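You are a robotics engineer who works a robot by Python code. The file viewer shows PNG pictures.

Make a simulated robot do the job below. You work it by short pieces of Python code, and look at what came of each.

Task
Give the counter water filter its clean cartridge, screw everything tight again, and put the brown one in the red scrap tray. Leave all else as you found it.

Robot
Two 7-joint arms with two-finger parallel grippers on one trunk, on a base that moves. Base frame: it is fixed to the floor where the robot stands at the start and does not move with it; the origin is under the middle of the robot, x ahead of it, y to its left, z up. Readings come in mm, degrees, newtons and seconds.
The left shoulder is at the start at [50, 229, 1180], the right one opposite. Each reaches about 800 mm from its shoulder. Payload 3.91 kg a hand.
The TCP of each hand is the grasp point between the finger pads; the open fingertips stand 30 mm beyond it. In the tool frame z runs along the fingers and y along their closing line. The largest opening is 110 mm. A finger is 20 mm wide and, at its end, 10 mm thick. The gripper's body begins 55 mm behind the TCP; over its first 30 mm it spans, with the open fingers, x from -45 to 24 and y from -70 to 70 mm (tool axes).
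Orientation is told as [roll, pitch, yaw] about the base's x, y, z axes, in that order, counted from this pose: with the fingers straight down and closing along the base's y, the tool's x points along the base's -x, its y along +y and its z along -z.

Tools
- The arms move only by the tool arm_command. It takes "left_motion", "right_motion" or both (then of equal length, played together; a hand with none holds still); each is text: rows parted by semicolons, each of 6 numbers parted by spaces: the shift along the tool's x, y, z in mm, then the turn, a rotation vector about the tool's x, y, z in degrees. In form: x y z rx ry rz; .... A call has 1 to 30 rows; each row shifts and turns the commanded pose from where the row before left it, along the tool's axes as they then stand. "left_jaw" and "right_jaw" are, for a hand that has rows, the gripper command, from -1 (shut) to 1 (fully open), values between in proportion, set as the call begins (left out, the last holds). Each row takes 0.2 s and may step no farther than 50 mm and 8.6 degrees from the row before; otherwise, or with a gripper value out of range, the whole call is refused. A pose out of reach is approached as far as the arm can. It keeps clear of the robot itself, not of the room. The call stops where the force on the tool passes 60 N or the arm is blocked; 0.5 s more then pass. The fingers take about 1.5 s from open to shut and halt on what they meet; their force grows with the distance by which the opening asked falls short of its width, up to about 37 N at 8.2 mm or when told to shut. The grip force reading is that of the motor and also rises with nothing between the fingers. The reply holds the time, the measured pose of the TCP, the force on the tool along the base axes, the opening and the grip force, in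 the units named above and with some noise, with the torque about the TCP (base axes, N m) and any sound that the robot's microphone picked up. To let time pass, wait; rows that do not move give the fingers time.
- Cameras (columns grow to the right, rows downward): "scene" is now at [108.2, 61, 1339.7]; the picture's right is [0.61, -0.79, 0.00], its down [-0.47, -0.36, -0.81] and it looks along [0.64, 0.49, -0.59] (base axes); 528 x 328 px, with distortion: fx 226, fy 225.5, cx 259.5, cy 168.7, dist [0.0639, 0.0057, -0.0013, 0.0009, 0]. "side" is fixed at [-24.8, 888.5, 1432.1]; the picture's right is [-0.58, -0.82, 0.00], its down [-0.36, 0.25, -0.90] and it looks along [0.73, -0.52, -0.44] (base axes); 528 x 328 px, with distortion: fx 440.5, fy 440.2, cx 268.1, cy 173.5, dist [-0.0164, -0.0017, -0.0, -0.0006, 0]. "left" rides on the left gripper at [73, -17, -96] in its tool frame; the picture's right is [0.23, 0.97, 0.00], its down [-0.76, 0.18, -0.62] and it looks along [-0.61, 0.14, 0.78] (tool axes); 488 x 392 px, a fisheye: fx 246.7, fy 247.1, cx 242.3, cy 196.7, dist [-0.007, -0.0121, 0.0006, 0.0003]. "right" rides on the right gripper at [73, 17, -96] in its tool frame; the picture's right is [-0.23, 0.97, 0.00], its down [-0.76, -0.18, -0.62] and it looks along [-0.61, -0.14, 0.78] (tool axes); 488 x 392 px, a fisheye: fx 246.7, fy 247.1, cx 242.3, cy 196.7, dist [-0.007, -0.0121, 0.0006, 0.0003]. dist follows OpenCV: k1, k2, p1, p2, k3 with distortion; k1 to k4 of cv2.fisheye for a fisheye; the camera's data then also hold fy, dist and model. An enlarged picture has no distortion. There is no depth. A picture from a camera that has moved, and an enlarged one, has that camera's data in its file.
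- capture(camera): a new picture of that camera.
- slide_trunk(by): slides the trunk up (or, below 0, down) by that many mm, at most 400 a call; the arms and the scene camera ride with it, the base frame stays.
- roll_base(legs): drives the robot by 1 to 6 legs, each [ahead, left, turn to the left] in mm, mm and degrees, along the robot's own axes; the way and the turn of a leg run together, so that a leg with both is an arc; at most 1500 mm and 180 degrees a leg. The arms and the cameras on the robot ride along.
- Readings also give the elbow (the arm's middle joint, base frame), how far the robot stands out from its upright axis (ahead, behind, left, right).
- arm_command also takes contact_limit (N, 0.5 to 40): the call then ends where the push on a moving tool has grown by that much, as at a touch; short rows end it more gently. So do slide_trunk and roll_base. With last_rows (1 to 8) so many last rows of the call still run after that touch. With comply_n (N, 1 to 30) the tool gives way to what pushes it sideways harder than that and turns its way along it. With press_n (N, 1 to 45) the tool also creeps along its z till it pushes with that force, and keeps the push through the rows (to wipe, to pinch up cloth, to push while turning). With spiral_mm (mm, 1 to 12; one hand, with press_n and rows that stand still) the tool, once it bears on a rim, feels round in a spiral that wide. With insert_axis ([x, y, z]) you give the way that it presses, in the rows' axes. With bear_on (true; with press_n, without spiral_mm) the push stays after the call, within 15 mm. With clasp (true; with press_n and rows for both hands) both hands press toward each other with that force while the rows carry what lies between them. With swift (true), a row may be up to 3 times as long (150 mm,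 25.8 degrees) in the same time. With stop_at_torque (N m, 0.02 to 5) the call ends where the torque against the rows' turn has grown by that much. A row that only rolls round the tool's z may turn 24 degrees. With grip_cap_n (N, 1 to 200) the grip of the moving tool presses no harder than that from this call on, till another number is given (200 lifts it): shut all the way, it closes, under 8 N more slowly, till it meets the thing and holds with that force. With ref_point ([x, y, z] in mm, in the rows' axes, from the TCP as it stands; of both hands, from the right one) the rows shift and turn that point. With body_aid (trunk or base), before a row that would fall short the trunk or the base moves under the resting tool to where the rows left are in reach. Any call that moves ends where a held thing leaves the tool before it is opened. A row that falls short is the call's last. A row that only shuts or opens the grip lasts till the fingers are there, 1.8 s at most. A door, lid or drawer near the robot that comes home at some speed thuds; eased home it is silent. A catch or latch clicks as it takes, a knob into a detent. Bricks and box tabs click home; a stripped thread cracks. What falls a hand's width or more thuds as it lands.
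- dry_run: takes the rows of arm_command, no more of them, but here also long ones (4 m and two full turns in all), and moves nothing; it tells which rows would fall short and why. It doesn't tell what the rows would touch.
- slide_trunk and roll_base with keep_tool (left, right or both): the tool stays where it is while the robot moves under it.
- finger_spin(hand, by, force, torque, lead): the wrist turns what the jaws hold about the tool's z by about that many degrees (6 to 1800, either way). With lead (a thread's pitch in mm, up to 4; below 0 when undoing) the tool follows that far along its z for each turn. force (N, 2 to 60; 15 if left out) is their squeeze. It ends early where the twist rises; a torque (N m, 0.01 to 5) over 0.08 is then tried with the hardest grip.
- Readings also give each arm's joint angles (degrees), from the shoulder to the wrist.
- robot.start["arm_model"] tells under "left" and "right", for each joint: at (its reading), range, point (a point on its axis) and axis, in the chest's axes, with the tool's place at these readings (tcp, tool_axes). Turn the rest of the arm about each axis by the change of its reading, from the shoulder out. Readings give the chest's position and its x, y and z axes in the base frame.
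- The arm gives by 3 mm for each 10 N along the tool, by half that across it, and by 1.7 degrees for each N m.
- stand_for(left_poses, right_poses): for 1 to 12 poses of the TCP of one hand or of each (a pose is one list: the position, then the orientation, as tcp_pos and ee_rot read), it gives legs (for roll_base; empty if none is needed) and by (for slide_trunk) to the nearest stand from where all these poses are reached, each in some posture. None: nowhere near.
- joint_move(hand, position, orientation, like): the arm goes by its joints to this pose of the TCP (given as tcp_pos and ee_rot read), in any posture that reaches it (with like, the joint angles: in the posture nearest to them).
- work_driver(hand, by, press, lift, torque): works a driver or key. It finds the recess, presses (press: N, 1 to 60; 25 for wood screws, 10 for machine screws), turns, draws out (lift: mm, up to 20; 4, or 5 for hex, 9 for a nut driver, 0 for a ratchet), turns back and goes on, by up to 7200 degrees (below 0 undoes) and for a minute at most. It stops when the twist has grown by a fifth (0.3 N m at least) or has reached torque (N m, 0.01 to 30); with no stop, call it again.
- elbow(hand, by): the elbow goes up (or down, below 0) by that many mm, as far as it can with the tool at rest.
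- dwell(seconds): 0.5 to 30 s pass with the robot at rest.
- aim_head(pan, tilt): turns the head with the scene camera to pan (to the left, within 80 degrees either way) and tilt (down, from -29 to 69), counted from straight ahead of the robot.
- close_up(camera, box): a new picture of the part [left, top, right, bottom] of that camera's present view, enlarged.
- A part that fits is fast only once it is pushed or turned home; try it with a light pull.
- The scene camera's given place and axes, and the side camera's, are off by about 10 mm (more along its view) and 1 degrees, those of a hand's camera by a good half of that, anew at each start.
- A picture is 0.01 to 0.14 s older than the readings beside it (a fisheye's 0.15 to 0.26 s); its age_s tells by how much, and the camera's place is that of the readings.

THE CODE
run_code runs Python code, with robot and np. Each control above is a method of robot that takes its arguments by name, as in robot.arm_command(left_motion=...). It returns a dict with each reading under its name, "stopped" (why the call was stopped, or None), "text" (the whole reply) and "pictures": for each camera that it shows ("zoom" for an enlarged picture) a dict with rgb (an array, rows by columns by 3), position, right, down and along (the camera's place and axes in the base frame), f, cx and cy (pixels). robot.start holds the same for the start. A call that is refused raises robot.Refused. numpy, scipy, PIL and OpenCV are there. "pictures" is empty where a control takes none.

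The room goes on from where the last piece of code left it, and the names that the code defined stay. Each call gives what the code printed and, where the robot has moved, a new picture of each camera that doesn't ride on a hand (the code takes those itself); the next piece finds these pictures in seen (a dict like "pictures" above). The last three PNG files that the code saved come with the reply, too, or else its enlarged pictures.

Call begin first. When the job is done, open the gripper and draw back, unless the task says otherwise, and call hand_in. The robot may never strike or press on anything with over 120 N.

Request:
begin()

```text
The code runs in /workdir/runs/start0.
time_s: 0.0
left_tcp_pos: [264.7, 322.1, 1216.4]
left_ee_rot: [0.0, -0.1, 0.1]
left_wrist_force: [0.1, -0.8, -1.0]
left_moment: [-0.01, 0.01, -0.01]
left_opening: 109.9
left_grip_force: 0.0
left_joint angles: [15.8, 121.2, 18.2, 123.3, -44.9, 99.0, -142.2]
left_elbow: [22.5, 490.0, 1344.6]
right_tcp_pos: [351.8, 11.1, 1295.7]
right_ee_rot: [0.1, 0.0, 0.0]
right_wrist_force: [-0.3, 0.0, 0.1]
right_moment: [0.05, -0.01, 0.0]
right_opening: 109.8
right_grip_force: 0.1
right_joint angles: [124.2, 8.6, -74.5, 80.2, -57.4, 113.0, -96.8]
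right_elbow: [302.4, -255.9, 1356.7]
trunk travel left (down, up): [-400.0, 103.0]
robot x, y, heading: [1.0, -3.1, 0.0]
stands out: [397.0, 295.0, 566.0, 321.0]
chest position: [-0.3, -0.5, 1179.3]
chest axes: [[1.0, 0.0, 0.0], [0.0, 1.0, 0.0], [0.0, 0.0, 1.0]]
head pan, tilt: [37.7, 36.1]
at 0 s; pictures: scene, side
```

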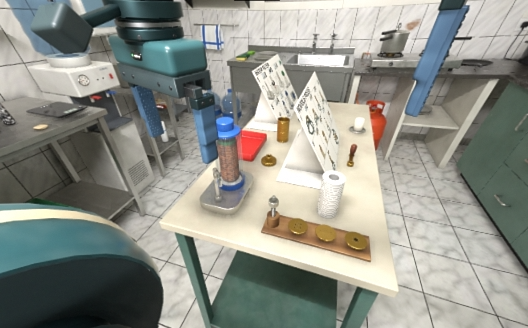

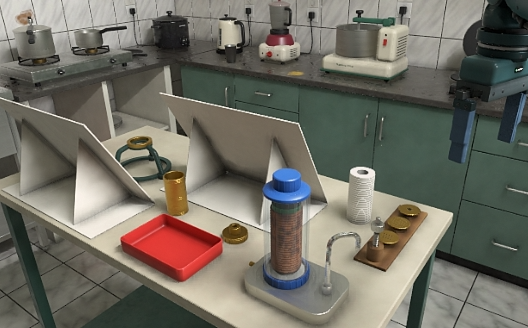

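```python
from PIL import Image
import cv2
def save(p,name):
    Image.fromarray(p['rgb'] if isinstance(p,dict) else p).save(name)
r=robot.close_up(camera='side',box=[220,150,380,328]); save(r['pictures']['zoom'],'a.png')
print(r['text'])
print({k:v for k,v in r['pictures']['zoom'].items() if k!='rgb'}, r['pictures']['zoom']['rgb'].shape)
r=robot.close_up(camera='scene',box=[180,100,300,220]); save(r['pictures']['zoom'],'b.png')
r=robot.close_up(camera='scene',box=[240,50,390,270]); save(r['pictures']['zoom'],'c.png')
print(robot.start.keys())
print(robot.start['arm_model'])
print({k:{kk:vv for kk,vv in v.items() if kk!='rgb'} for k,v in robot.start['pictures'].items()})
```

```text
1.84 times; it has an f, cx and cy of its own
{'position': array([ -24.8,  888.5, 1432.1]), 'right': array([-0.5787, -0.8155,  0.    ]), 'down': array([-0.3577,  0.2538, -0.8987]), 'along': array([ 0.7329, -0.5201, -0.4386]), 'f': 809.8, 'cx': 204.9, 'cy': 43.1, 'age_s': 0.113} (328, 528, 3)
dict_keys(['stopped', 'text', 'time_s', 'left_tcp_pos', 'left_ee_rot', 'left_wrist_force', 'left_moment', 'left_opening', 'left_grip_force', 'left_joint angles', 'left_elbow', 'right_tcp_pos', 'right_ee_rot', 'right_wrist_force', 'right_moment', 'right_opening', 'right_grip_force', 'right_joint angles', 'right_elbow', 'trunk travel left (down, up)', 'robot x, y, heading', 'stands out', 'chest position', 'chest axes', 'head pan, tilt', 'pictures', 'arm_model'])
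{'left': {'at': [15.75, 121.22, 18.22, 123.27, -44.93, 98.96, -142.19], 'range': [[-66.0, 170.0], [-23.0, 147.0], [-147.0, 147.0], [2.0, 144.0], [-164.0, 164.0], [-115.0, 115.0], [-172.0, 172.0]], 'point': [[50.0, 164.6, 0.0], [50.0, 229.0, 0.0], [36.9, 308.5, 46.4], [23.2, 490.9, 164.9], [105.1, 445.3, 194.0], [264.3, 322.0, 226.1], [264.4, 322.0, 171.1]], 'axis': [[0.0, -1.0, 0.0], [0.9624, 0.0, 0.2715], [0.1407, -0.8552, -0.4988], [0.5215, 0.4923, -0.6969], [-0.7808, 0.6047, -0.1571], [0.6122, 0.7907, 0.0008], [-0.0015, 0.0002, 1.0]], 'slides': [False, False, False, False, False, False, False], 'tcp': [264.6, 322.0, 36.1], 'tool_axes': [[-1.0, -0.0011, -0.0015], [-0.0011, 1.0, -0.0002], [0.0015, -0.0002, -1.0]]}, 'right': {'at': [124.17, 8.61, -74.52, 80.22, -57.38, 113.01, -96.79], 'range': [[-66.0, 170.0], [-23.0, 147.0], [-147.0, 147.0], [2.0, 144.0], [-164.0, 164.0], [-115.0, 115.0], [-172.0, 172.0]], 'point': [[50.0, -164.6, 0.0], [50.0, -229.0, 0.0], [126.1, -242.9, 51.6], [303.0, -256.4, 178.2], [329.7, -174.9, 225.7], [351.9, 11.5, 305.7], [351.9, 11.6, 250.7]], 'axis': [[0.0, -1.0, 0.0], [0.5617, 0.0, -0.8273], [0.818, -0.1498, 0.5554], [-0.5744, -0.2639, 0.7749], [0.1089, 0.9135, 0.3919], [-0.993, 0.1184, -0.0001], [0.0002, 0.001, -1.0]], 'slides': [False, False, False, False, False, False, False], 'tcp': [351.9, 11.7, 115.7], 'tool_axes': [[-1.0, 0.0002, -0.0002], [0.0002, 1.0, 0.001], [0.0002, 0.001, -1.0]]}}
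{'scene': {'position': array([ 108.2,   61. , 1339.7]), 'right': array([ 0.6114, -0.7913,  0.    ]), 'down': array([-0.4657, -0.3599, -0.8084]), 'along': array([ 0.6397,  0.4943, -0.5886]), 'f': 226.0, 'cx': 259.5, 'cy': 168.7, 'fy': 225.5, 'dist': array([ 0.0639,  0.0057, -0.0013,  0.0009,  0.    ]), 'model': 'radial', 'age_s': 0.032}, 'right': {'position': array([ 280.7,   27.8, 1391.2]), 'right': array([ 2.277e-01,  9.737e-01, -7.000e-04]), 'down': array([ 0.762 , -0.1778,  0.6228]), 'along': array([ 0.6063, -0.1423, -0.7824]), 'f': 246.7, 'cx': 242.3, 'cy': 196.7, 'fy': 247.1, 'dist': array([-0.007 , -0.0121,  0.0006,  0.0003]), 'model': 'fisheye', 'age_s': 0.185}, 'left': {'position': array([ 192. ,  303.8, 1312. ]), 'right': array([-0.2285,  0.9735, -0.0012]), 'down': array([0.761 , 0.1794, 0.6235]), 'along': array([ 0.6072,  0.1416, -0.7818]), 'f': 246.7, 'cx': 242.3, 'cy': 196.7, 'fy': 247.1, 'dist': array([-0.007 , -0.0121,  0.0006,  0.0003]), 'model': 'fisheye', 'age_s': 0.225}, 'side': {'position': array([ -24.8,  888.5, 1432.1]), 'right': array([-0.5787, -0.8155,  0.    ]), 'down': array([-0.3577,  0.2538, -0.8987]), 'along': array([ 0.7329, -0.5201, -0.4386]), 'f': 440.5, 'cx': 268.1, 'cy': 173.5, 'fy': 440.2, 'dist': array([-0.0164, -0.0017, -0.    , -0.0006,  0.    ]), 'model': 'radial', 'age_s': 0.113}}
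at 0 s; pictures: a.png, b.png, c.png
```

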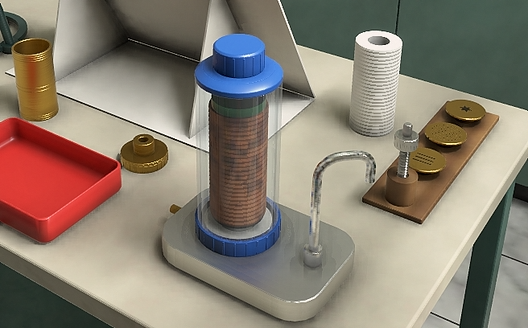

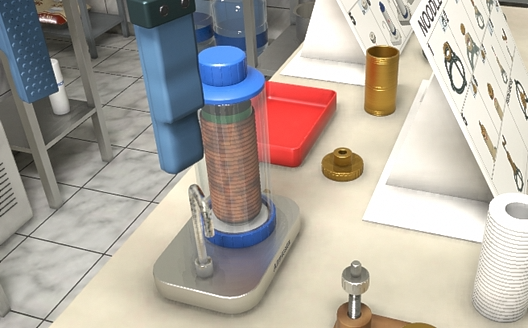

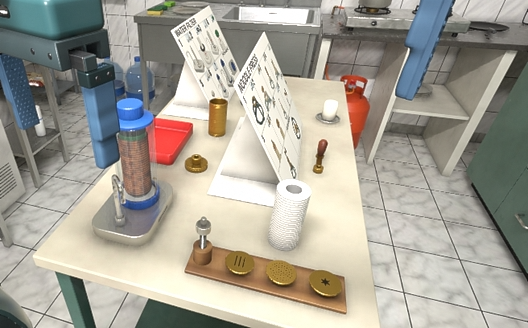

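```python
r=robot.close_up(camera='scene',box=[240,48,310,128]); save(r['pictures']['zoom'],'a.png')
for c in ['left','right']:
    r=robot.capture(camera=c); save(r['pictures'][c],c+'.png')
```

```text
at 0 s; pictures: a.png, left.png, right.png
```

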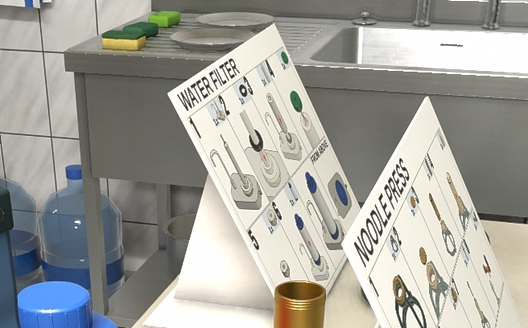

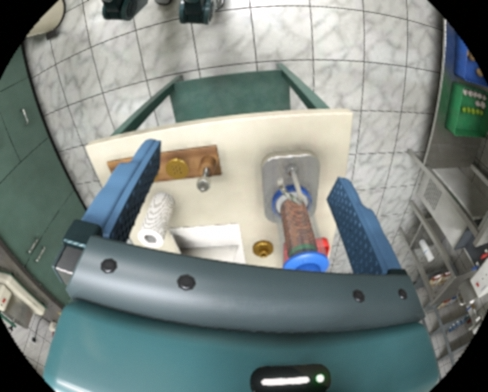

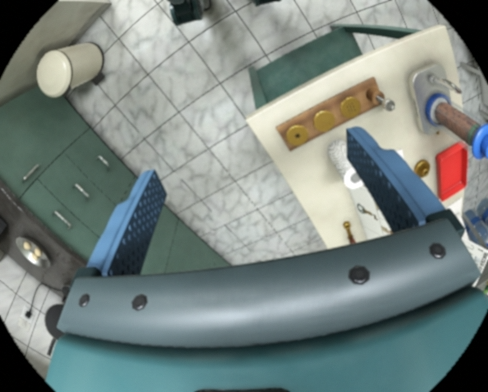

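```python
from scipy.spatial.transform import Rotation as Rot
def ray(p,u,v):
    f=p['f']; fy=p.get('fy',f)
    K=np.array([[f,0,p['cx']],[0,fy,p['cy']],[0,0,1.]])
    pt=np.array([[[u,v]]],float)
    m=p.get('model')
    if m=='fisheye':
        x,y=(u-p['cx'])/f,(v-p['cy'])/fy
        td=np.hypot(x,y); k=p['dist']; t=td
        for _ in range(30):
            t=td/(1+k[0]*t**2+k[1]*t**4+k[2]*t**6+k[3]*t**8)
        s=np.sin(t)/max(td,1e-9)
        d=np.array([x*s,y*s,np.cos(t)])
    elif m=='radial':
        x,y=cv2.undistortPoints(pt,K,np.array(p['dist']))[0,0]; d=np.array([x,y,1.])
    else:
        d=np.array([(u-p['cx'])/f,(v-p['cy'])/fy,1.])
    d=d[0]*np.array(p['right'])+d[1]*np.array(p['down'])+d[2]*np.array(p['along'])
    return np.array(p['position'],float), d/np.linalg.norm(d)
def proj(p,X):
    X=np.atleast_2d(np.array(X,float))-p['position']
    c=np.stack([X@p['right'],X@p['down'],X@p['along']],1)
    f=p['f']; fy=p.get('fy',f); m=p.get('model')
    if m=='fisheye':
        rr=np.hypot(c[:,0],c[:,1]); t=np.arctan2(rr,c[:,2]); k=p['dist']
        td=t*(1+k[0]*t**2+k[1]*t**4+k[2]*t**6+k[3]*t**8)
        x=c[:,0]/np.maximum(rr,1e-9)*td; y=c[:,1]/np.maximum(rr,1e-9)*td
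    else:
        x=c[:,0]/c[:,2]; y=c[:,1]/c[:,2]
        if m=='radial':
            k1,k2,p1,p2,k3=p['dist']; r2=x*x+y*y; s=1+k1*r2+k2*r2**2+k3*r2**3
            x,y=x*s+2*p1*x*y+p2*(r2+2*x*x), y*s+p1*(r2+2*y*y)+2*p2*x*y
    o=np.stack([f*x+p['cx'],fy*y+p['cy']],1)
    return o[0] if len(o)==1 else o
def tri(*obs):
    A=np.zeros((3,3));b=np.zeros(3);R=[]
    for p,u,v in obs:
        o,d=ray(p,u,v); M=np.eye(3)-np.outer(d,d); A+=M;b+=M@o;R.append((o,M))
    X=np.linalg.solve(A,b)
    return X.round(1),[round(float(np.linalg.norm(M@(X-o))),1) for o,M in R]
def onz(p,u,v,z):
    o,d=ray(p,u,v); return (o+d*(z-o[2])/d[2]).round(1)
S0=robot.start['pictures']
sc,sd,lf,rt=S0['scene'],S0['side'],S0['left'],S0['right']
print('cap top',tri((sc,225,120),(sd,287,174)))
print('white top',tri((sc,334,175),(sd,362,172),(lf,151,239)))
print('knob',tri((sc,269,157),(sd,235,227),(lf,263,248)))
print('brass tube top',tri((sc,283,119),(sd,175,175)))
print('table corner near right',tri((sc,398,292),(sd,453,213),(lf,86,146),(rt,247,119)))
print('table corner near left',tri((sc,160,222),(lf,352,111),(rt,444,26)))
print('tap base',tri((sc,218,199),(sd,327,288)))
print('card1 top right',tri((sc,277,54),(sd,74,117)))
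print('card2 top right',tri((sc,315,72),(sd,160,93)))
```

```text
cap top (array([ 498.9,  474.7, 1098. ]), [7.5, 7.5])
white top (array([586.9, 196.2, 992.5]), [7.6, 5.0, 9.0])
knob (array([689.2, 469.9, 886.1]), [8.2, 10.0, 8.4])
brass tube top (array([870.1, 523.6, 959.9]), [8.4, 8.4])
table corner near right (array([468.3,  -8.1, 869.8]), [10.2, 8.0, 11.5, 4.4])
table corner near left (array([279.5, 557.8, 840.3]), [8.9, 3.5, 7.0])
tap base (array([413.9, 442.3, 895.3]), [7.6, 7.6])
card1 top right (array([1036.5,  689.3, 1127.2]), [25.3, 25.3])
card2 top right (array([1019.7,  481.3, 1118.8]), [8.6, 8.6])
at 0 s; pictures: none, as the robot has not moved
```

```python
def zoom(cam,box):
    return robot.close_up(camera=cam,box=[int(b) for b in box])['pictures']['zoom']
z1=zoom('scene',[232,50,320,105]); z2=zoom('scene',[240,85,328,140])
print({k:v for k,v in z1.items() if k!='rgb'})
save(np.vstack([z1['rgb'],z2['rgb']]),'a.png')
im=cv2.resize(np.vstack([z1['rgb'],z2['rgb']]),None,fx=2,fy=2,interpolation=cv2.INTER_CUBIC); save(im,'a.png')
```

```text
{'position': array([ 108.2,   61. , 1339.7]), 'right': array([ 0.6114, -0.7913,  0.    ]), 'down': array([-0.4657, -0.3599, -0.8084]), 'along': array([ 0.6397,  0.4943, -0.5886]), 'f': 1370.0, 'cx': 165.4, 'cy': 709.0, 'age_s': 0.032}
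at 0 s; pictures: a.png
```

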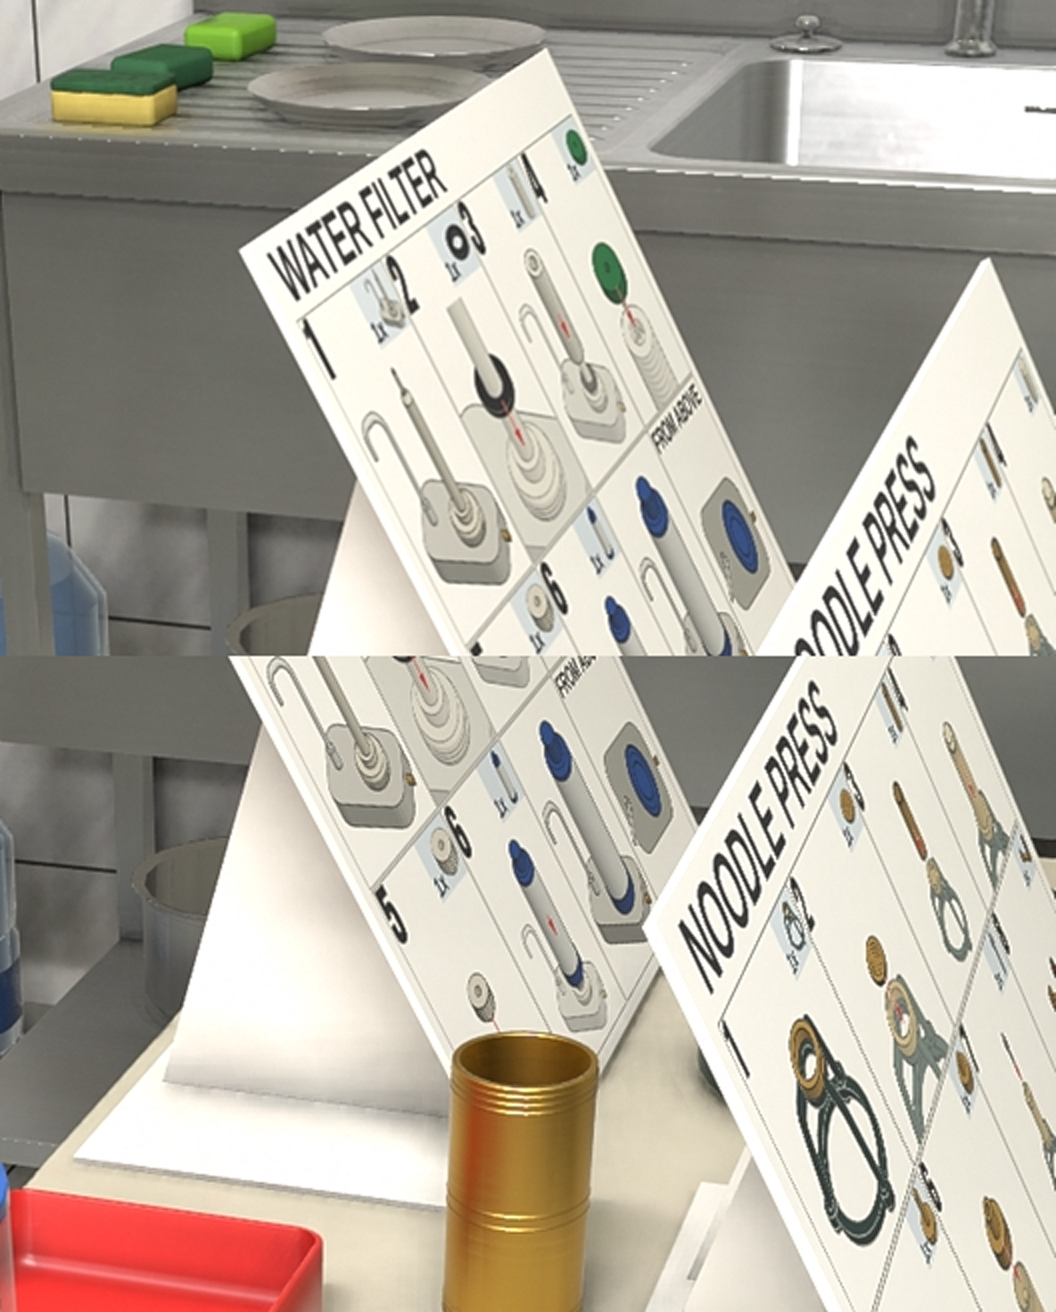

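```python
# mosaic in z1 pixel frame
def mosaic(zs,W,H):
    p0=zs[0]; out=np.zeros((H,W,3),np.uint8)
    for z in zs:
        s=p0['f']/z['f']
        M=np.array([[s,0,p0['cx']-s*z['cx']],[0,s,p0['cy']-s*z['cy']]])
        w=cv2.warpAffine(z['rgb'],M,(W,H),flags=cv2.INTER_CUBIC); m=cv2.warpAffine(np.ones(z['rgb'].shape[:2],np.float32),M,(W,H))>0.99
        out[m]=w[m]
    return out
mo=mosaic([z1,z2],600,560)
print(z2['cx'],z2['cy'],z2['f'])
dx=z1['cx']-z2['cx']; dy=z1['cy']-z2['cy']
src=np.float32([[120,125],[273,24],[700/2+dx+10,(850-656)/2+dy+5],[520/2+dx,(1200-656)/2+dy]])
dst=np.float32([[0,0],[1200,0],[1200,850],[0,850]])
Hh=cv2.getPerspectiveTransform(src,dst)
save(cv2.warpPerspective(mo,Hh,(1250,900),flags=cv2.INTER_CUBIC),'a.png')
z=zoom('side',[240,160,340,222]); z3=zoom('side',[240,250,350,320]); z4=zoom('scene',[205,108,255,150])
save(np.vstack([z['rgb'],z3['rgb'],z4['rgb']]),'b.png')
```

```text
118.0 500.0 1361.0
at 0 s; pictures: a.png, b.png
```

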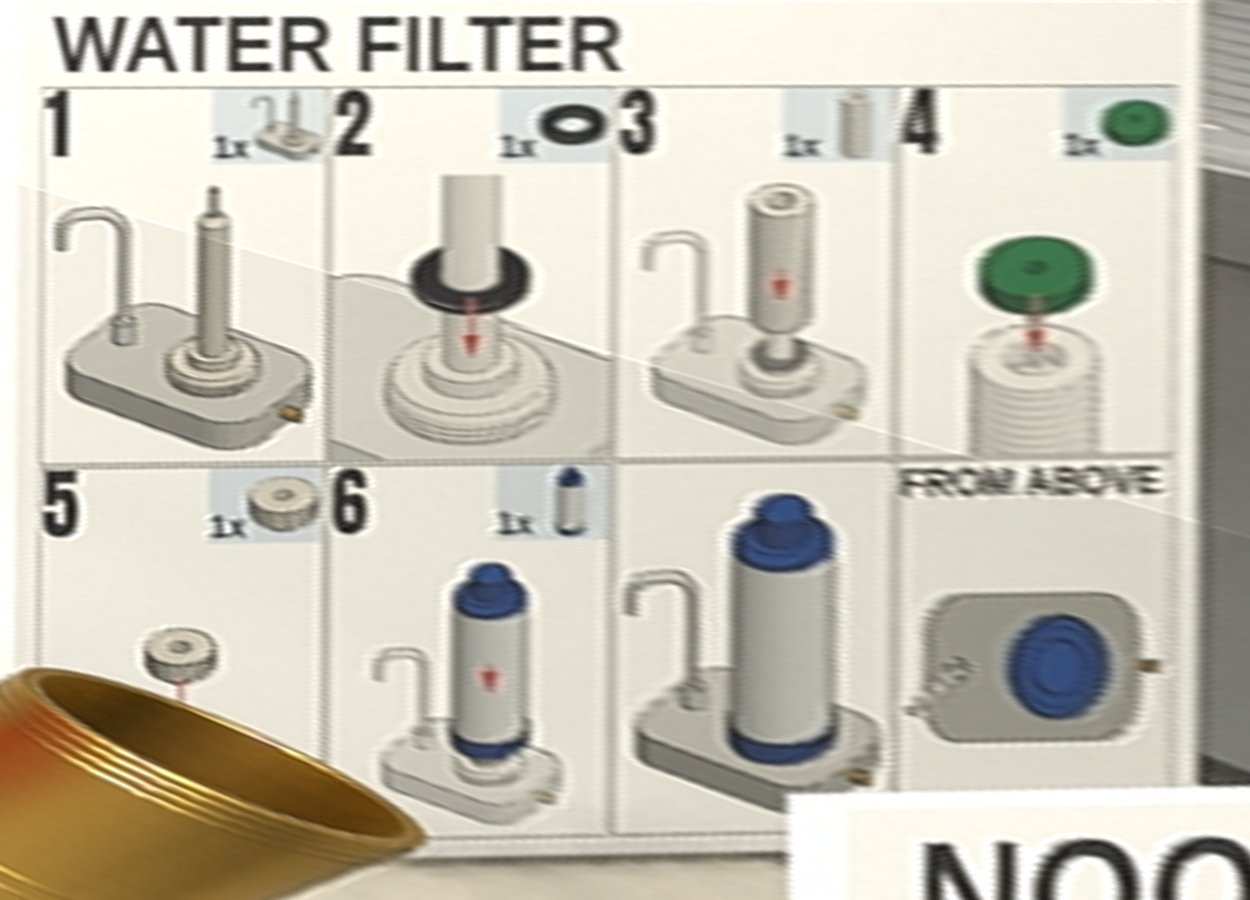

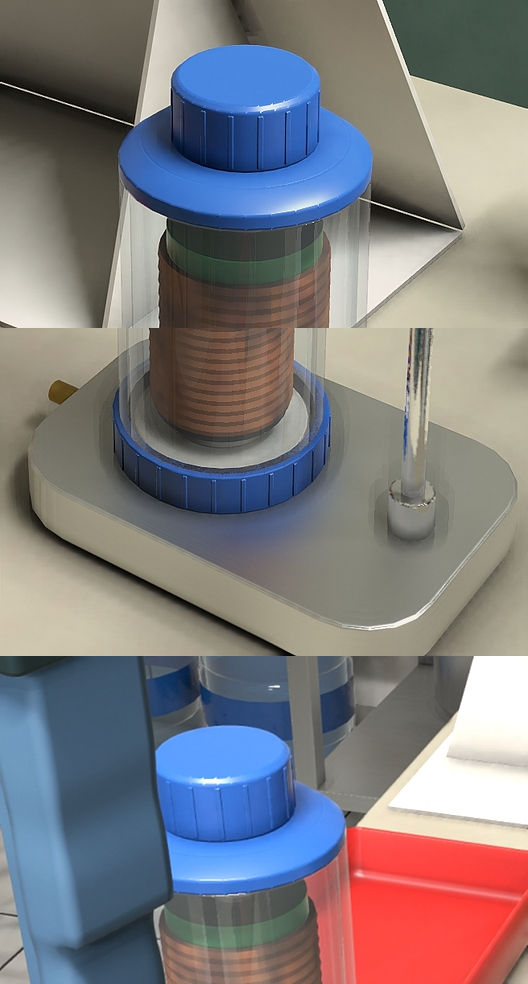

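```python
R0=np.diag([-1.,1,-1])
def Rof(rpy): return Rot.from_euler('xyz',rpy,degrees=True).as_matrix()@R0
def rpyof(R): return Rot.from_matrix(R@R0).as_euler('xyz',degrees=True)
last={'r':robot.start}
def upd(r): last['r']=r; return r
def pose(h,r=None):
    r=r or last['r']; return np.array(r[h+'_tcp_pos'],float),Rof(r[h+'_ee_rot'])
def rows_to(p0,R_0,wps,step=40,ang=7):
    rows=[]; p,R=p0.copy(),R_0.copy()
    for (p1,R1) in wps:
        p1=np.array(p1,float); rv=Rot.from_matrix(R.T@R1).as_rotvec(degrees=True)
        n=max(1,int(np.ceil(max(np.linalg.norm(p1-p)/step,np.linalg.norm(rv)/ang))))
        d=(p1-p)/n; dR=Rot.from_rotvec(rv/n,degrees=True).as_matrix()
        for i in range(n):
            rows.append(list(R.T@d)+list(rv/n)); R=R@dR
        p=p1
    return rows
def txt(rows): return '; '.join(' '.join('%.3f'%v for v in r) for r in rows)
def show(r,h=None):
    for hh in ([h] if h else ['left','right']):
        if hh+'_tcp_pos' in r:
            print(hh,r[hh+'_tcp_pos'],r[hh+'_ee_rot'],'F',r[hh+'_wrist_force'],'M',r[hh+'_moment'],'open',r[hh+'_opening'],'grip',r[hh+'_grip_force'],'q',r[hh+'_joint angles'])
    if r.get('stopped'): print('STOPPED',r['stopped'])
    extra=[l for l in r['text'].split('\n') if not l.startswith(('left_','right_','time_s','trunk travel','robot x','stands out','chest ','head pan'))]
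    if extra: print('  |',' | '.join(extra))
def go(h,p=None,rpy=None,jaw=None,step=40,ang=7,via=[],quiet=False,**kw):
    p0,R_0=pose(h)
    p1=p0 if p is None else np.array(p,float); R1=R_0 if rpy is None else Rof(rpy)
    rows=rows_to(p0,R_0,[(np.array(a,float),Rof(b)) for a,b in via]+[(p1,R1)],step,ang)
    while rows:
        a={h+'_motion':txt(rows[:30])}; rows=rows[30:]
        if jaw is not None: a[h+'_jaw']=jaw
        r=upd(robot.arm_command(**a,**kw))
        if r['stopped']: break
    if not quiet or r['stopped']: show(r,h)
    return r
def dry(h,wps):
    p0,R_0=pose(h)
    rows=rows_to(p0,R_0,[(np.array(a,float),Rof(b)) for a,b in wps],step=1e4,ang=170)
    print(robot.dry_run(**{h+'_motion':txt(rows)})['text'])
def cap(c): return robot.capture(camera=c)['pictures'][c]
print(onz(lf,197,22,100),onz(lf,120,18,100),onz(rt,188,22,100),onz(rt,265,3,100))
for z in (840,850,860):
    print(z,onz(lf,86,146,z),onz(lf,352,111,z),onz(rt,247,119,z),onz(rt,444,26,z))
print(tri((lf,86,146),(rt,247,119)),tri((lf,352,111),(rt,444,26)))
print(tri((lf,177,168),(rt,350,106)),tri((lf,263,248),(rt,422,167)))
```

```text
[185.   87.3 100. ] [ 187.1 -311.2  100. ] [ 155.9 -217.4  100. ] [152.6 168.6 100. ]
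840 [492.3 -17.6 840. ] [281.9 561.  840. ] [483.6  -8.7 840. ] [275.9 566.6 840. ]
850 [486.  -10.8 850. ] [280.  555.6 850. ] [480.  -8. 850.] [276.  556.8 850. ]
860 [479.6  -4.  860. ] [278.1 550.1 860. ] [476.3  -7.4 860. ] [276.1 547.  860. ]
(array([479.7,  -6.8, 856.4]), [2.1, 2.1]) (array([277.3, 550.7, 857.4]), [1.5, 1.5])
(array([479.6, 230.3, 882.6]), [2.3, 2.3]) (array([691. , 478.8, 877.6]), [0.7, 0.7])
at 0 s; pictures: none, as the robot has not moved
```

```python
r=upd(robot.roll_base(legs=[[0,0,20],[90,190,0]])); print(r['text'])
r=upd(robot.aim_head(pan=10,tilt=45))
for c in ['left','right']: save(cap(c),c+'.png')
```

```text
time_s: 3.5
left_tcp_pos: [154.6, 603.6, 1216.0]
left_ee_rot: [-0.1, -0.1, 20.4]
left_wrist_force: [-0.3, -0.9, 0.6]
left_moment: [0.04, 0.0, 0.0]
left_opening: 109.9
left_grip_force: 0.0
left_joint angles: [15.8, 121.2, 18.2, 123.3, -44.9, 99.0, -142.2]
left_elbow: [-130.9, 680.8, 1344.3]
right_tcp_pos: [343.3, 341.5, 1294.9]
right_ee_rot: [0.1, 0.0, 20.4]
right_wrist_force: [-0.6, -0.2, -0.7]
right_moment: [-0.01, 0.02, 0.04]
right_opening: 109.8
right_grip_force: 0.0
right_joint angles: [124.2, 8.6, -74.5, 80.2, -57.4, 113.0, -96.8]
right_elbow: [394.9, 78.5, 1354.4]
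trunk travel left (down, up): [-400.0, 103.0]
robot x, y, heading: [18.2, 213.4, 20.8]
stands out: [396.0, 295.0, 565.0, 322.0]
chest position: [18.0, 210.2, 1180.0]
chest axes: [[0.9372, 0.3488, 0.0004], [-0.3488, 0.9372, 0.0005], [-0.0002, -0.0006, 1.0]]
head pan, tilt: [37.7, 36.0]
at 5 s; pictures: scene, side, left.png, right.png
```

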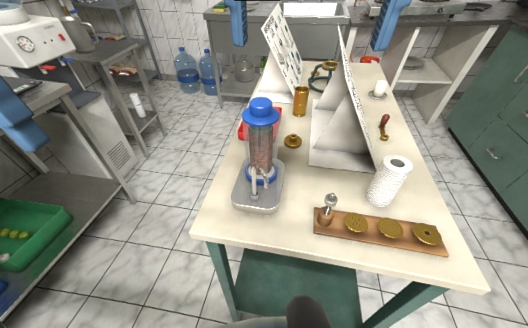

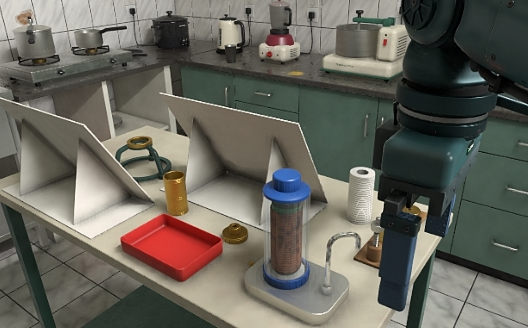

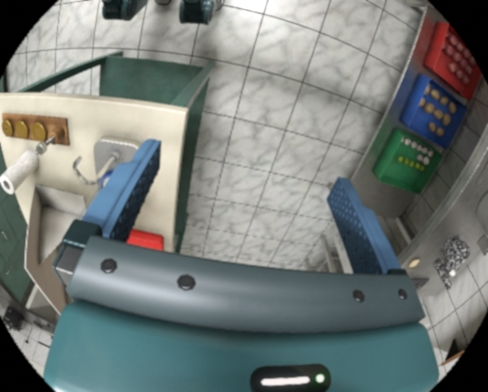

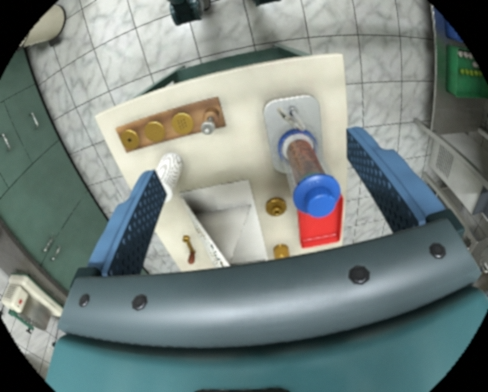

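```python
TH=np.radians(20.0); nn=np.array([np.cos(TH),np.sin(TH),0]); tt=np.array([-np.sin(TH),np.cos(TH),0])
def T(n,t,z): return nn*n+tt*t+np.array([0,0,z])
def toT(p): p=np.array(p,float); return np.array([p@nn,p@tt,p[2]]).round(1)
r=upd(robot.roll_base(legs=[[35,60,0]])); show(r); print(r['robot x, y, heading'], toT(r['chest position']))
for z in (1200,1300):
  dry('right',[(T(627,278,z),[0,0,20])])
dry('right',[(T(627,278,1200),[0,0,60])])
print(toT(pose('right')[0]),toT(pose('left')[0]))
```

```text
left [165.5, 672.7, 1214.6] [-0.1, -0.1, 20.4] F [0.9, -0.6, 0.0] M [0.0, -0.02, -0.01] open 109.9 grip 0.1 q [15.7, 121.2, 18.2, 123.3, -44.9, 99.0, -142.2]
right [356.4, 412.0, 1295.9] [0.0, 0.0, 20.4] F [0.1, 1.4, 0.1] M [-0.04, 0.02, 0.0] open 109.8 grip 0.0 q [124.2, 8.6, -74.5, 80.2, -57.4, 113.0, -96.8]
[30.1, 275.6, 20.1] [ 124.4  250.9 1180.8]
every row is in reach
every row is in reach
every row is in reach
[ 475.8  265.3 1295.9] [ 385.6  575.5 1214.6]
at 6 s; pictures: scene, side
```

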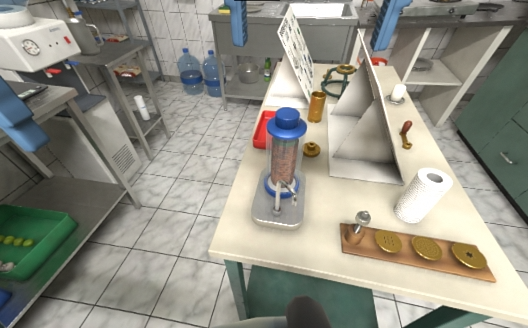

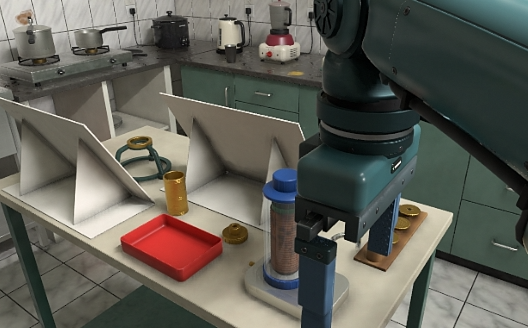

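```python
r=go('right',T(627,278,1200),[0,0,20],via=[(T(600,278,1290),[0,0,20])])
robot.dwell(seconds=0.5)
p=cap('right'); save(cv2.resize(p['rgb'],None,fx=2,fy=2,interpolation=cv2.INTER_CUBIC),'a.png')
print(proj(p,T(627,278,1095)))
u,v=proj(p,T(627,278,1095))
z=zoom('right',[u-80,v-110,u+80,v+50]); save(z,'b.png'); print({k:v for k,v in z.items() if k!='rgb'},z['rgb'].shape)
```

```text
right [495.4, 476.3, 1198.7] [-0.1, -0.1, 19.9] F [0.2, -0.8, 0.4] M [-0.02, 0.04, 0.02] open 109.8 grip 0.0 q [118.8, 0.0, -98.2, 54.9, -61.8, 100.0, -124.1]
  | right joints allow a turn about the tool's z of: [310.0, -50.0]
[242.91751986 117.1458166 ]
{'position': array([ 421.9,  466.2, 1294.2]), 'right': array([-0.1171,  0.9931,  0.0022]), 'down': array([0.7769, 0.0902, 0.6231]), 'along': array([ 0.6186,  0.0747, -0.7822]), 'f': 534.8, 'cx': 244.8, 'cy': 552.3, 'age_s': 0.192} (488, 488, 3)
at 9 s; pictures: scene, side, a.png, b.png
```

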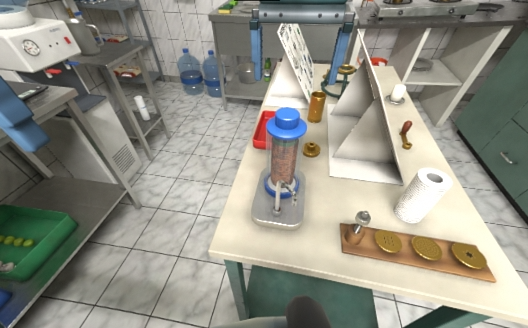

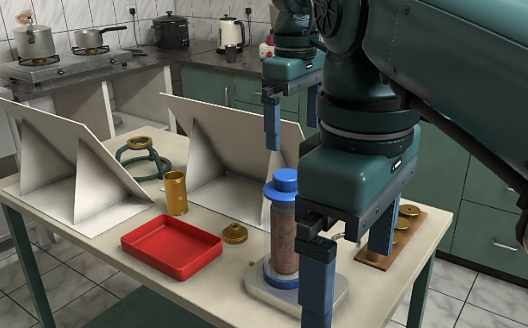

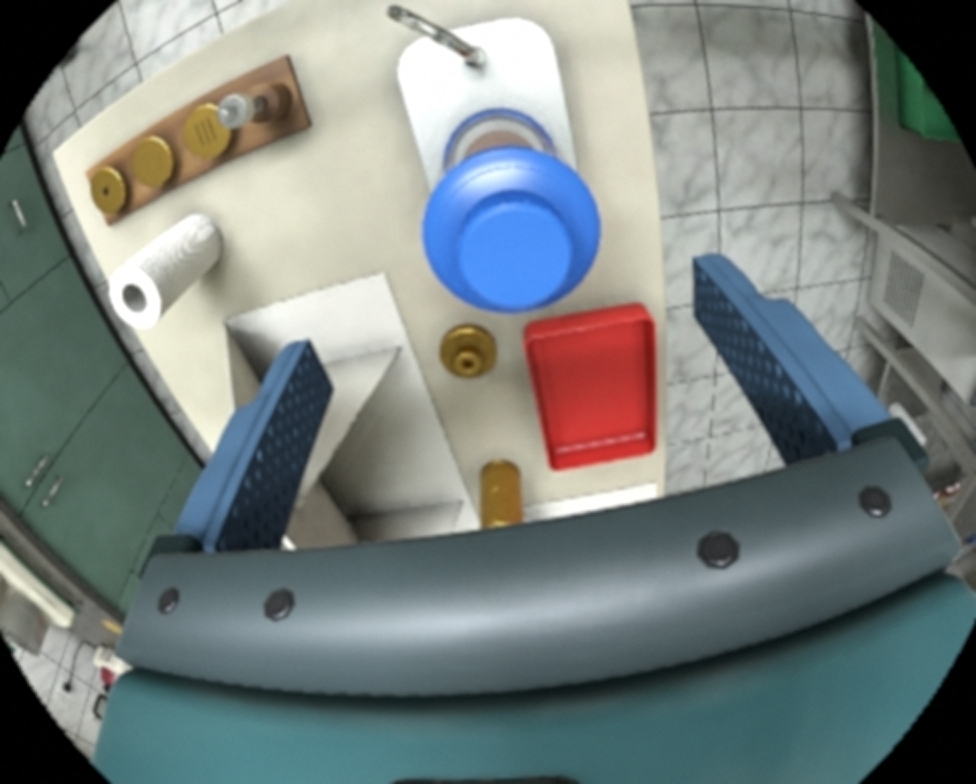

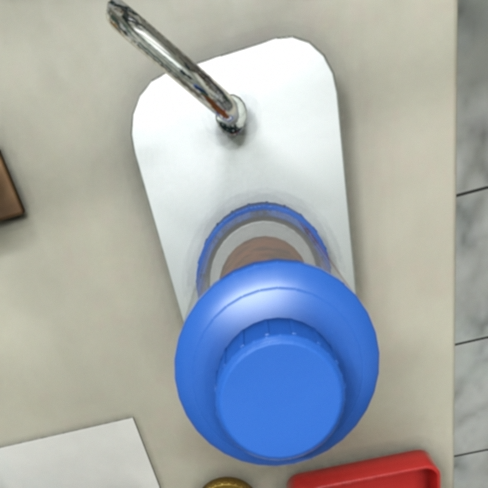

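```python
def boxat(p,X,half):
    u,v=proj(p,X); W,H=p['rgb'].shape[1],p['rgb'].shape[0]
    return [max(0,u-half),max(0,v-half),min(W,u+half),min(H,v+half)]
def look(cam,X,half):
    p=cap(cam); z=zoom(cam,boxat(p,X,half)); return p,z
def tile(ims,cols=3,s=1.0):
    ims=[(i['rgb'] if isinstance(i,dict) else i) for i in ims]
    H=max(i.shape[0] for i in ims); W=max(i.shape[1] for i in ims); rows=(len(ims)+cols-1)//cols
    o=np.zeros((H*rows,W*cols,3),np.uint8)
    for k,i in enumerate(ims): o[(k//cols)*H:(k//cols)*H+i.shape[0],(k%cols)*W:(k%cols)*W+i.shape[1]]=i
    return cv2.resize(o,None,fx=s,fy=s,interpolation=cv2.INTER_AREA if s<1 else cv2.INTER_CUBIC) if s!=1 else o
print(onz(p,257.5,125,1095), toT(onz(p,257.5,125,1095)))
C=T(632,290,1075)
VR=[]
for (n,t,zz,yaw) in [(632,290,1200,20),(632,290,1200,-70),(632,290,1200,-160),(632,290,1160,-160),(632,290,1160,-70),(632,290,1160,20),(580,290,1180,20),(620,230,1200,20),(600,330,1230,20)]:
    r=go('right',T(n,t,zz),[0,0,yaw],ang=8.4,quiet=True)
    if r['stopped']: break
    r=upd(robot.dwell(seconds=0.5))
    p,z=look('right',C,75); VR.append((p,z,pose('right')))
    print(toT(r['right_tcp_pos']),r['right_ee_rot'])
save(tile([v[1] for v in VR],3,0.8),'a.png')
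```

```text
[ 499.8  489.  1095. ] [ 636.9  288.6 1095. ]
[ 631.8  289.2 1200.5] [-0.1, -0.1, 19.9]
[ 630.6  291.9 1200.3] [-0.3, 0.3, -69.8]
[ 633.2  289.6 1201.3] [-0.1, 0.0, -160.0]
[ 632.9  291.2 1160.1] [-0.1, 0.0, -160.0]
[ 631.3  289.  1162. ] [0.0, -0.4, -70.0]
[ 631.4  290.1 1156.8] [0.0, -0.2, 19.8]
[ 579.2  290.1 1181.2] [-0.1, 0.2, 20.3]
[ 620.5  228.1 1199.5] [0.5, -0.2, 20.1]
[ 599.3  332.9 1227.8] [-0.3, 0.3, 19.8]
at 28 s; pictures: scene, side, a.png
```

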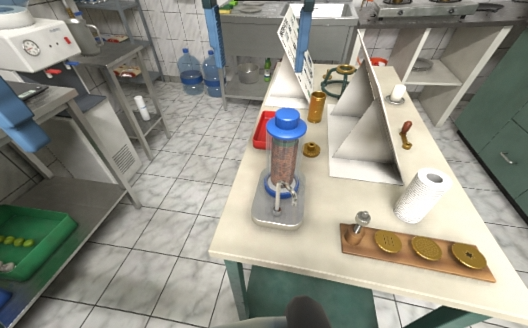

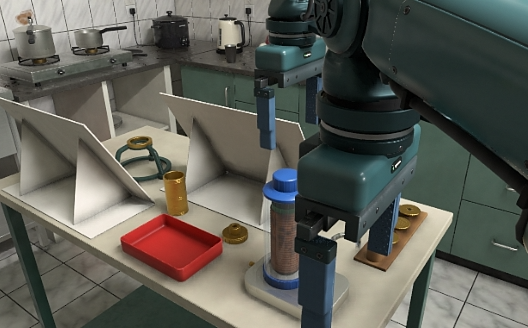

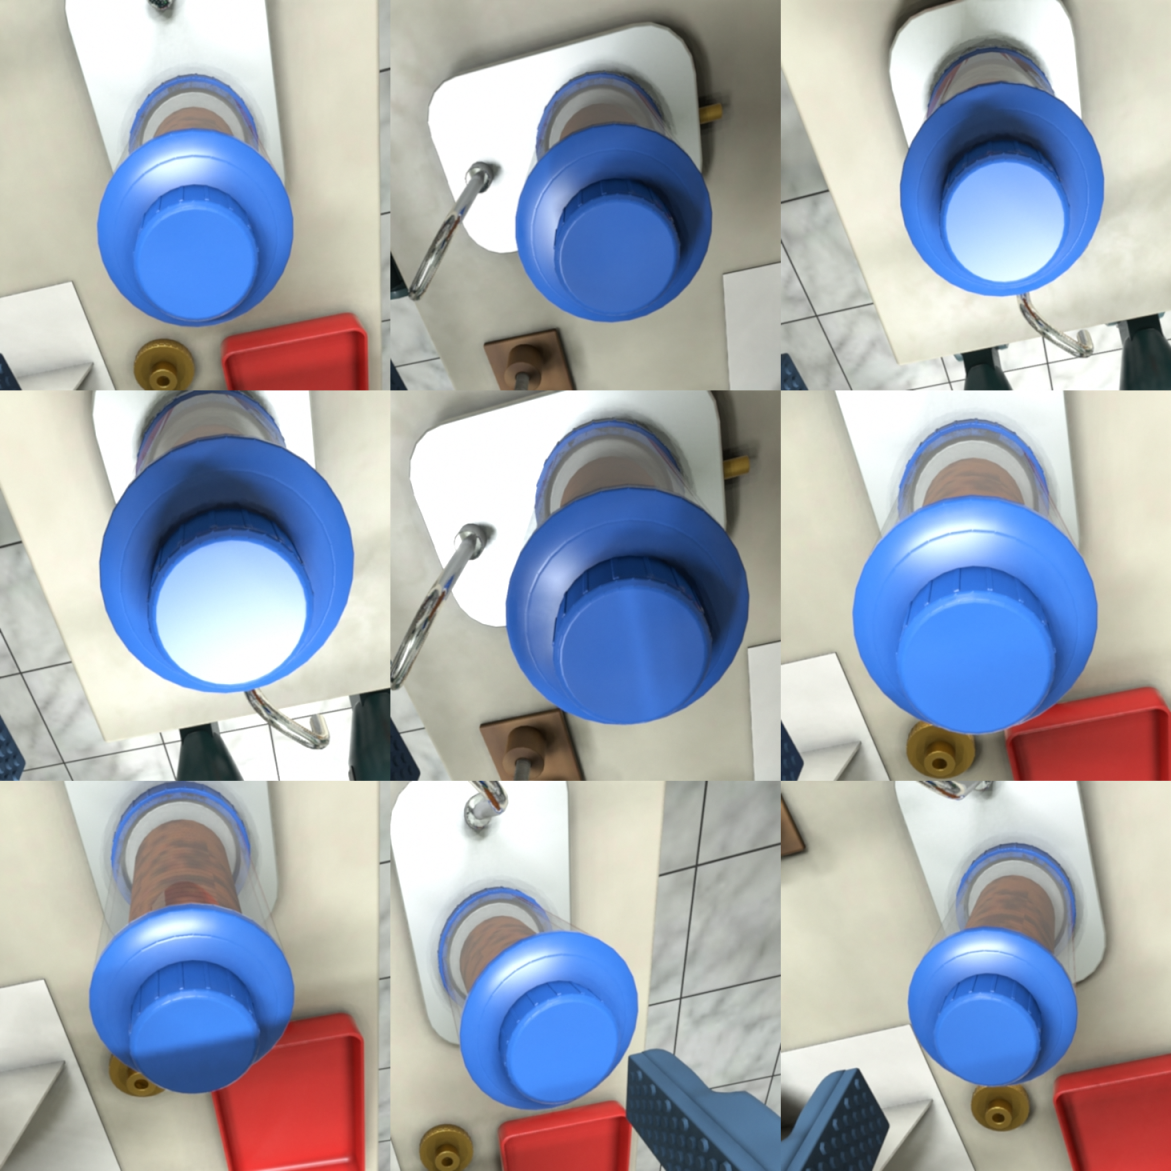

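```python
from scipy.optimize import least_squares
from scipy import ndimage as ndi
for p,z,ps in VR[:3]: print(p['position'],z['position'],ps[0]+ps[1]@np.array([73,17,-96]),p['along'],z['along'])
def corr(p,c):
    q=dict(p); A=np.stack([p['right'],p['down'],p['along']],1)
    q['position']=np.array(p['position'])+A@c[:3]
    B=A@Rot.from_rotvec(c[3:6],degrees=True).as_matrix()
    q['right'],q['down'],q['along']=B[:,0],B[:,1],B[:,2]; return q
def rays(p,uv):
    uv=np.array(uv,float)
    if p.get('model'): return np.array(p['position']),np.array([ray(p,u,v)[1] for u,v in uv])
    d=np.outer((uv[:,0]-p['cx'])/p['f'],p['right'])+np.outer((uv[:,1]-p['cy'])/p['f'],p['down'])+p['along']
    return np.array(p['position']),d/np.linalg.norm(d,axis=1)[:,None]
def hit(p,uv,z):
    o,d=rays(p,uv); return o+d*((z-o[2])/d[:,2])[:,None]
def blue_mask(im):
    im=im.astype(float); return (im[...,2]-im[...,0]>45)&(im[...,2]>1.25*im[...,1])
CT=[]
for p,z,ps in VR:
    m=blue_mask(z['rgb']); m=ndi.binary_fill_holes(m); 
    m=ndi.binary_opening(m,iterations=2)
    cs,_=cv2.findContours(m.astype(np.uint8),cv2.RETR_EXTERNAL,cv2.CHAIN_APPROX_NONE)
    c=max(cs,key=cv2.contourArea)[:,0,:].astype(float); CT.append(c[::4])
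def res(x,sel=None):
    o=[]
    for k,((p,z,ps),c) in enumerate(zip(VR,CT)):
        X=hit(corr(z,x[4:10]),c,x[2]); e=np.hypot(X[:,0]-x[0],X[:,1]-x[1])-x[3]
        o.append(e)
    return np.concatenate(o+[x[4:7]/4,x[7:10]/0.4])
x0=np.r_[T(634,290,1065),44,np.zeros(6)]
s=least_squares(res,x0,loss='soft_l1',f_scale=0.5); s=least_squares(res,s.x,loss='cauchy',f_scale=0.5)
print(s.x.round(2),toT(s.x[:3]),np.median(np.abs(s.fun)))
ims=[]
th=np.linspace(0,2*np.pi,60)
def circ(c,r,z): return np.stack([c[0]+r*np.cos(th),c[1]+r*np.sin(th),z+0*th],1)
def draw(im,p,P,col=(255,0,0)):
    for u,v in np.atleast_2d(proj(p,P)):
        if abs(u)<5000 and abs(v)<5000: cv2.circle(im,(int(round(u)),int(round(v))),1,col,-1)
for (p,z,ps),c in zip(VR,CT):
    im=z['rgb'].copy(); q=corr(z,s.x[4:10]); draw(im,q,circ(s.x,s.x[3],s.x[2])); draw(im,q,circ(s.x,s.x[3]+1,895),(0,255,0)); draw(im,q,circ(s.x,24,1098),(255,255,0)); ims.append(im)
save(tile(ims,3,0.9),'a.png')
```

```text
[ 420.6  478.8 1296.1] [ 420.6  478.8 1296.1] [ 420.15809885  479.0377378  1296.34262806] [ 0.6179  0.0742 -0.7827] [ 0.6179  0.0742 -0.7827]
[ 484.1  563.1 1297.5] [ 484.1  563.1 1297.5] [ 484.09287728  564.08131344 1296.59058332] [ 0.0713 -0.6155 -0.7849] [ 0.0713 -0.6155 -0.7849]
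[ 569.3  497.  1296.7] [ 569.3  497.  1296.7] [ 570.46920089  497.53527331 1297.2701832 ] [-0.6191 -0.0735 -0.7819] [-0.6191 -0.0735 -0.7819]
[ 5.02770e+02  4.84420e+02  1.08104e+03  4.13400e+01 -3.84000e+00
  4.30000e+00  3.50000e-01  7.00000e-02 -4.90000e-01  8.80000e-01] [ 638.1  283.2 1081. ] 0.25376754782830346
at 28 s; pictures: a.png
```

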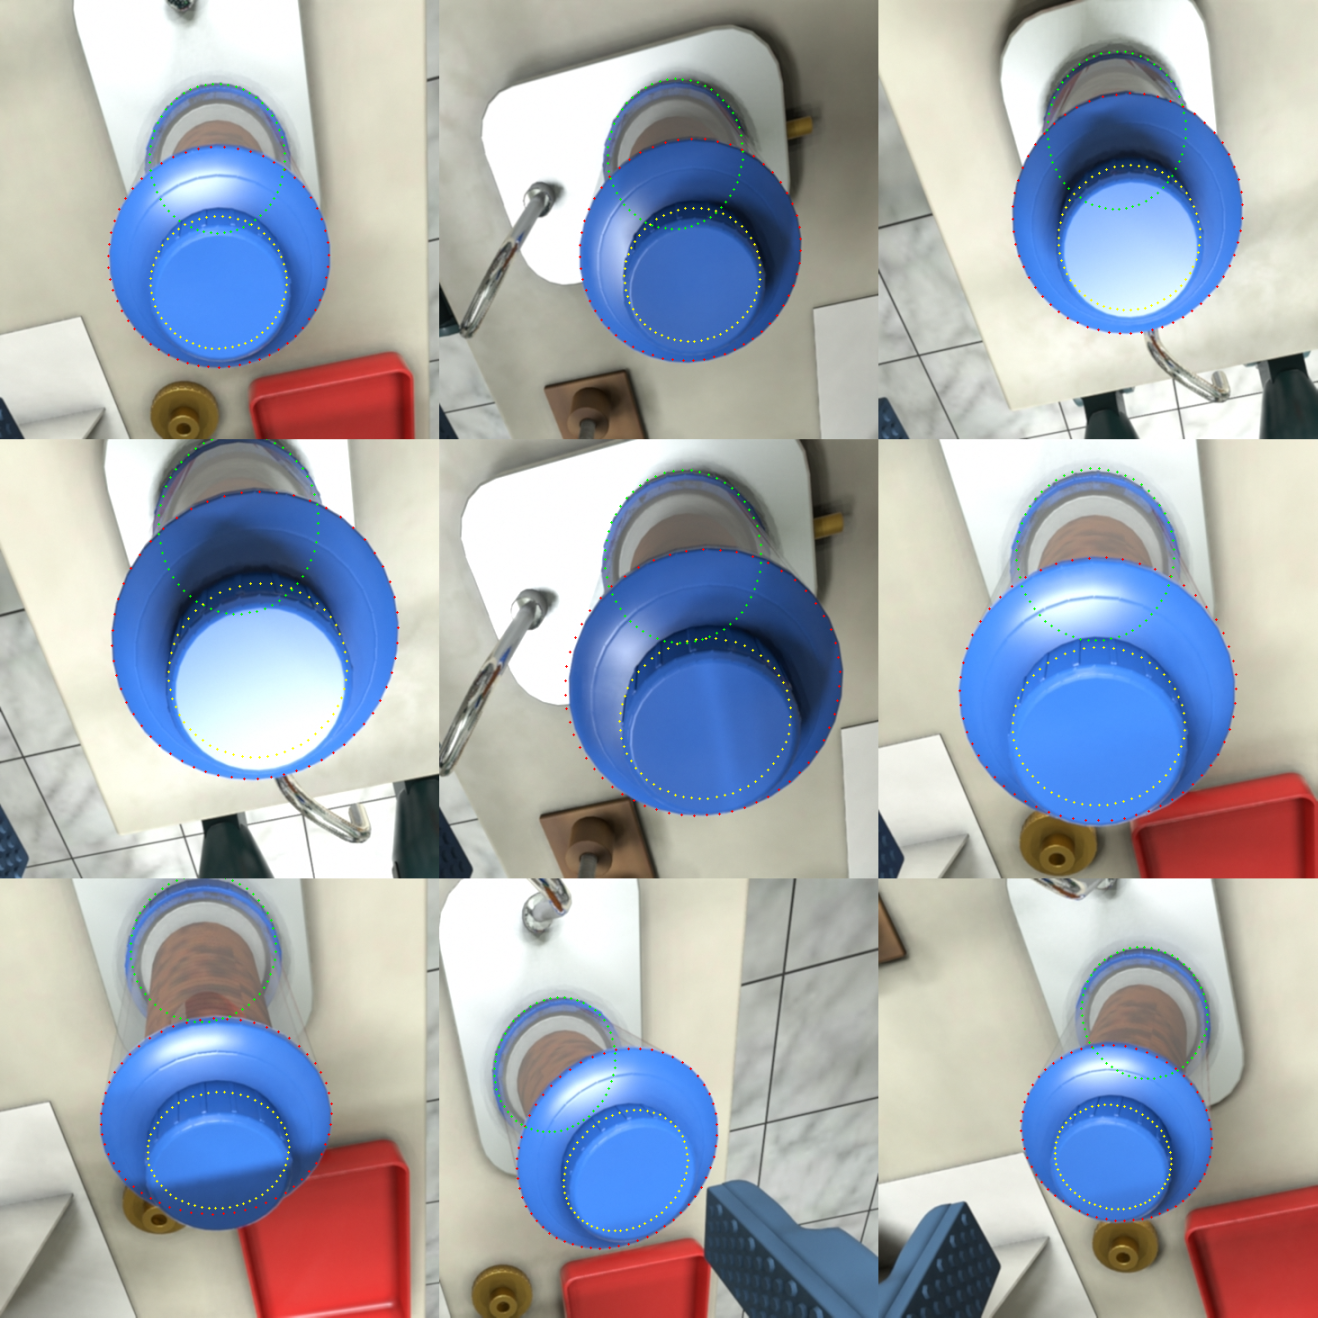

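```python
CR=s.x[4:10].copy(); AX=s.x[:2].copy()
def ortho(p,z,nr,tr,sc=2.0,grid=50):
    # image: up = +n, left = +t
    ns=np.arange(nr[1],nr[0],-1/sc); ts=np.arange(tr[1],tr[0],-1/sc)
    N,TT=np.meshgrid(ns,ts,indexing='ij')
    P=N.reshape(-1,1)*nn+TT.reshape(-1,1)*tt+np.array([0,0,z])
    uv=proj(p,P).reshape(len(ns),len(ts),2).astype(np.float32)
    im=cv2.remap(p['rgb'],uv[...,0],uv[...,1],cv2.INTER_CUBIC)
    if grid:
        for n in range(int(np.ceil(nr[0]/grid)*grid),int(nr[1]),grid):
            y=int(round((nr[1]-n)*sc)); im[y:y+1,::3]=(255,0,255); cv2.putText(im,str(n),(2,y-2),0,0.4,(200,0,0),1)
        for t in range(int(np.ceil(tr[0]/grid)*grid),int(tr[1]),grid):
            x=int(round((tr[1]-t)*sc)); im[::3,x:x+1]=(255,0,255); cv2.putText(im,str(t),(x+2,12),0,0.4,(200,0,0),1)
    return im
save(ortho(corr(VR[7][0],CR),856,(430,1030),(-180,450),1.6),'a.png')
save(tile([ortho(corr(VR[k][0],CR),882,(480,730),(180,400),2,20) for k in (0,1,2)],3),'b.png')
```

```text
at 28 s; pictures: a.png, b.png
```

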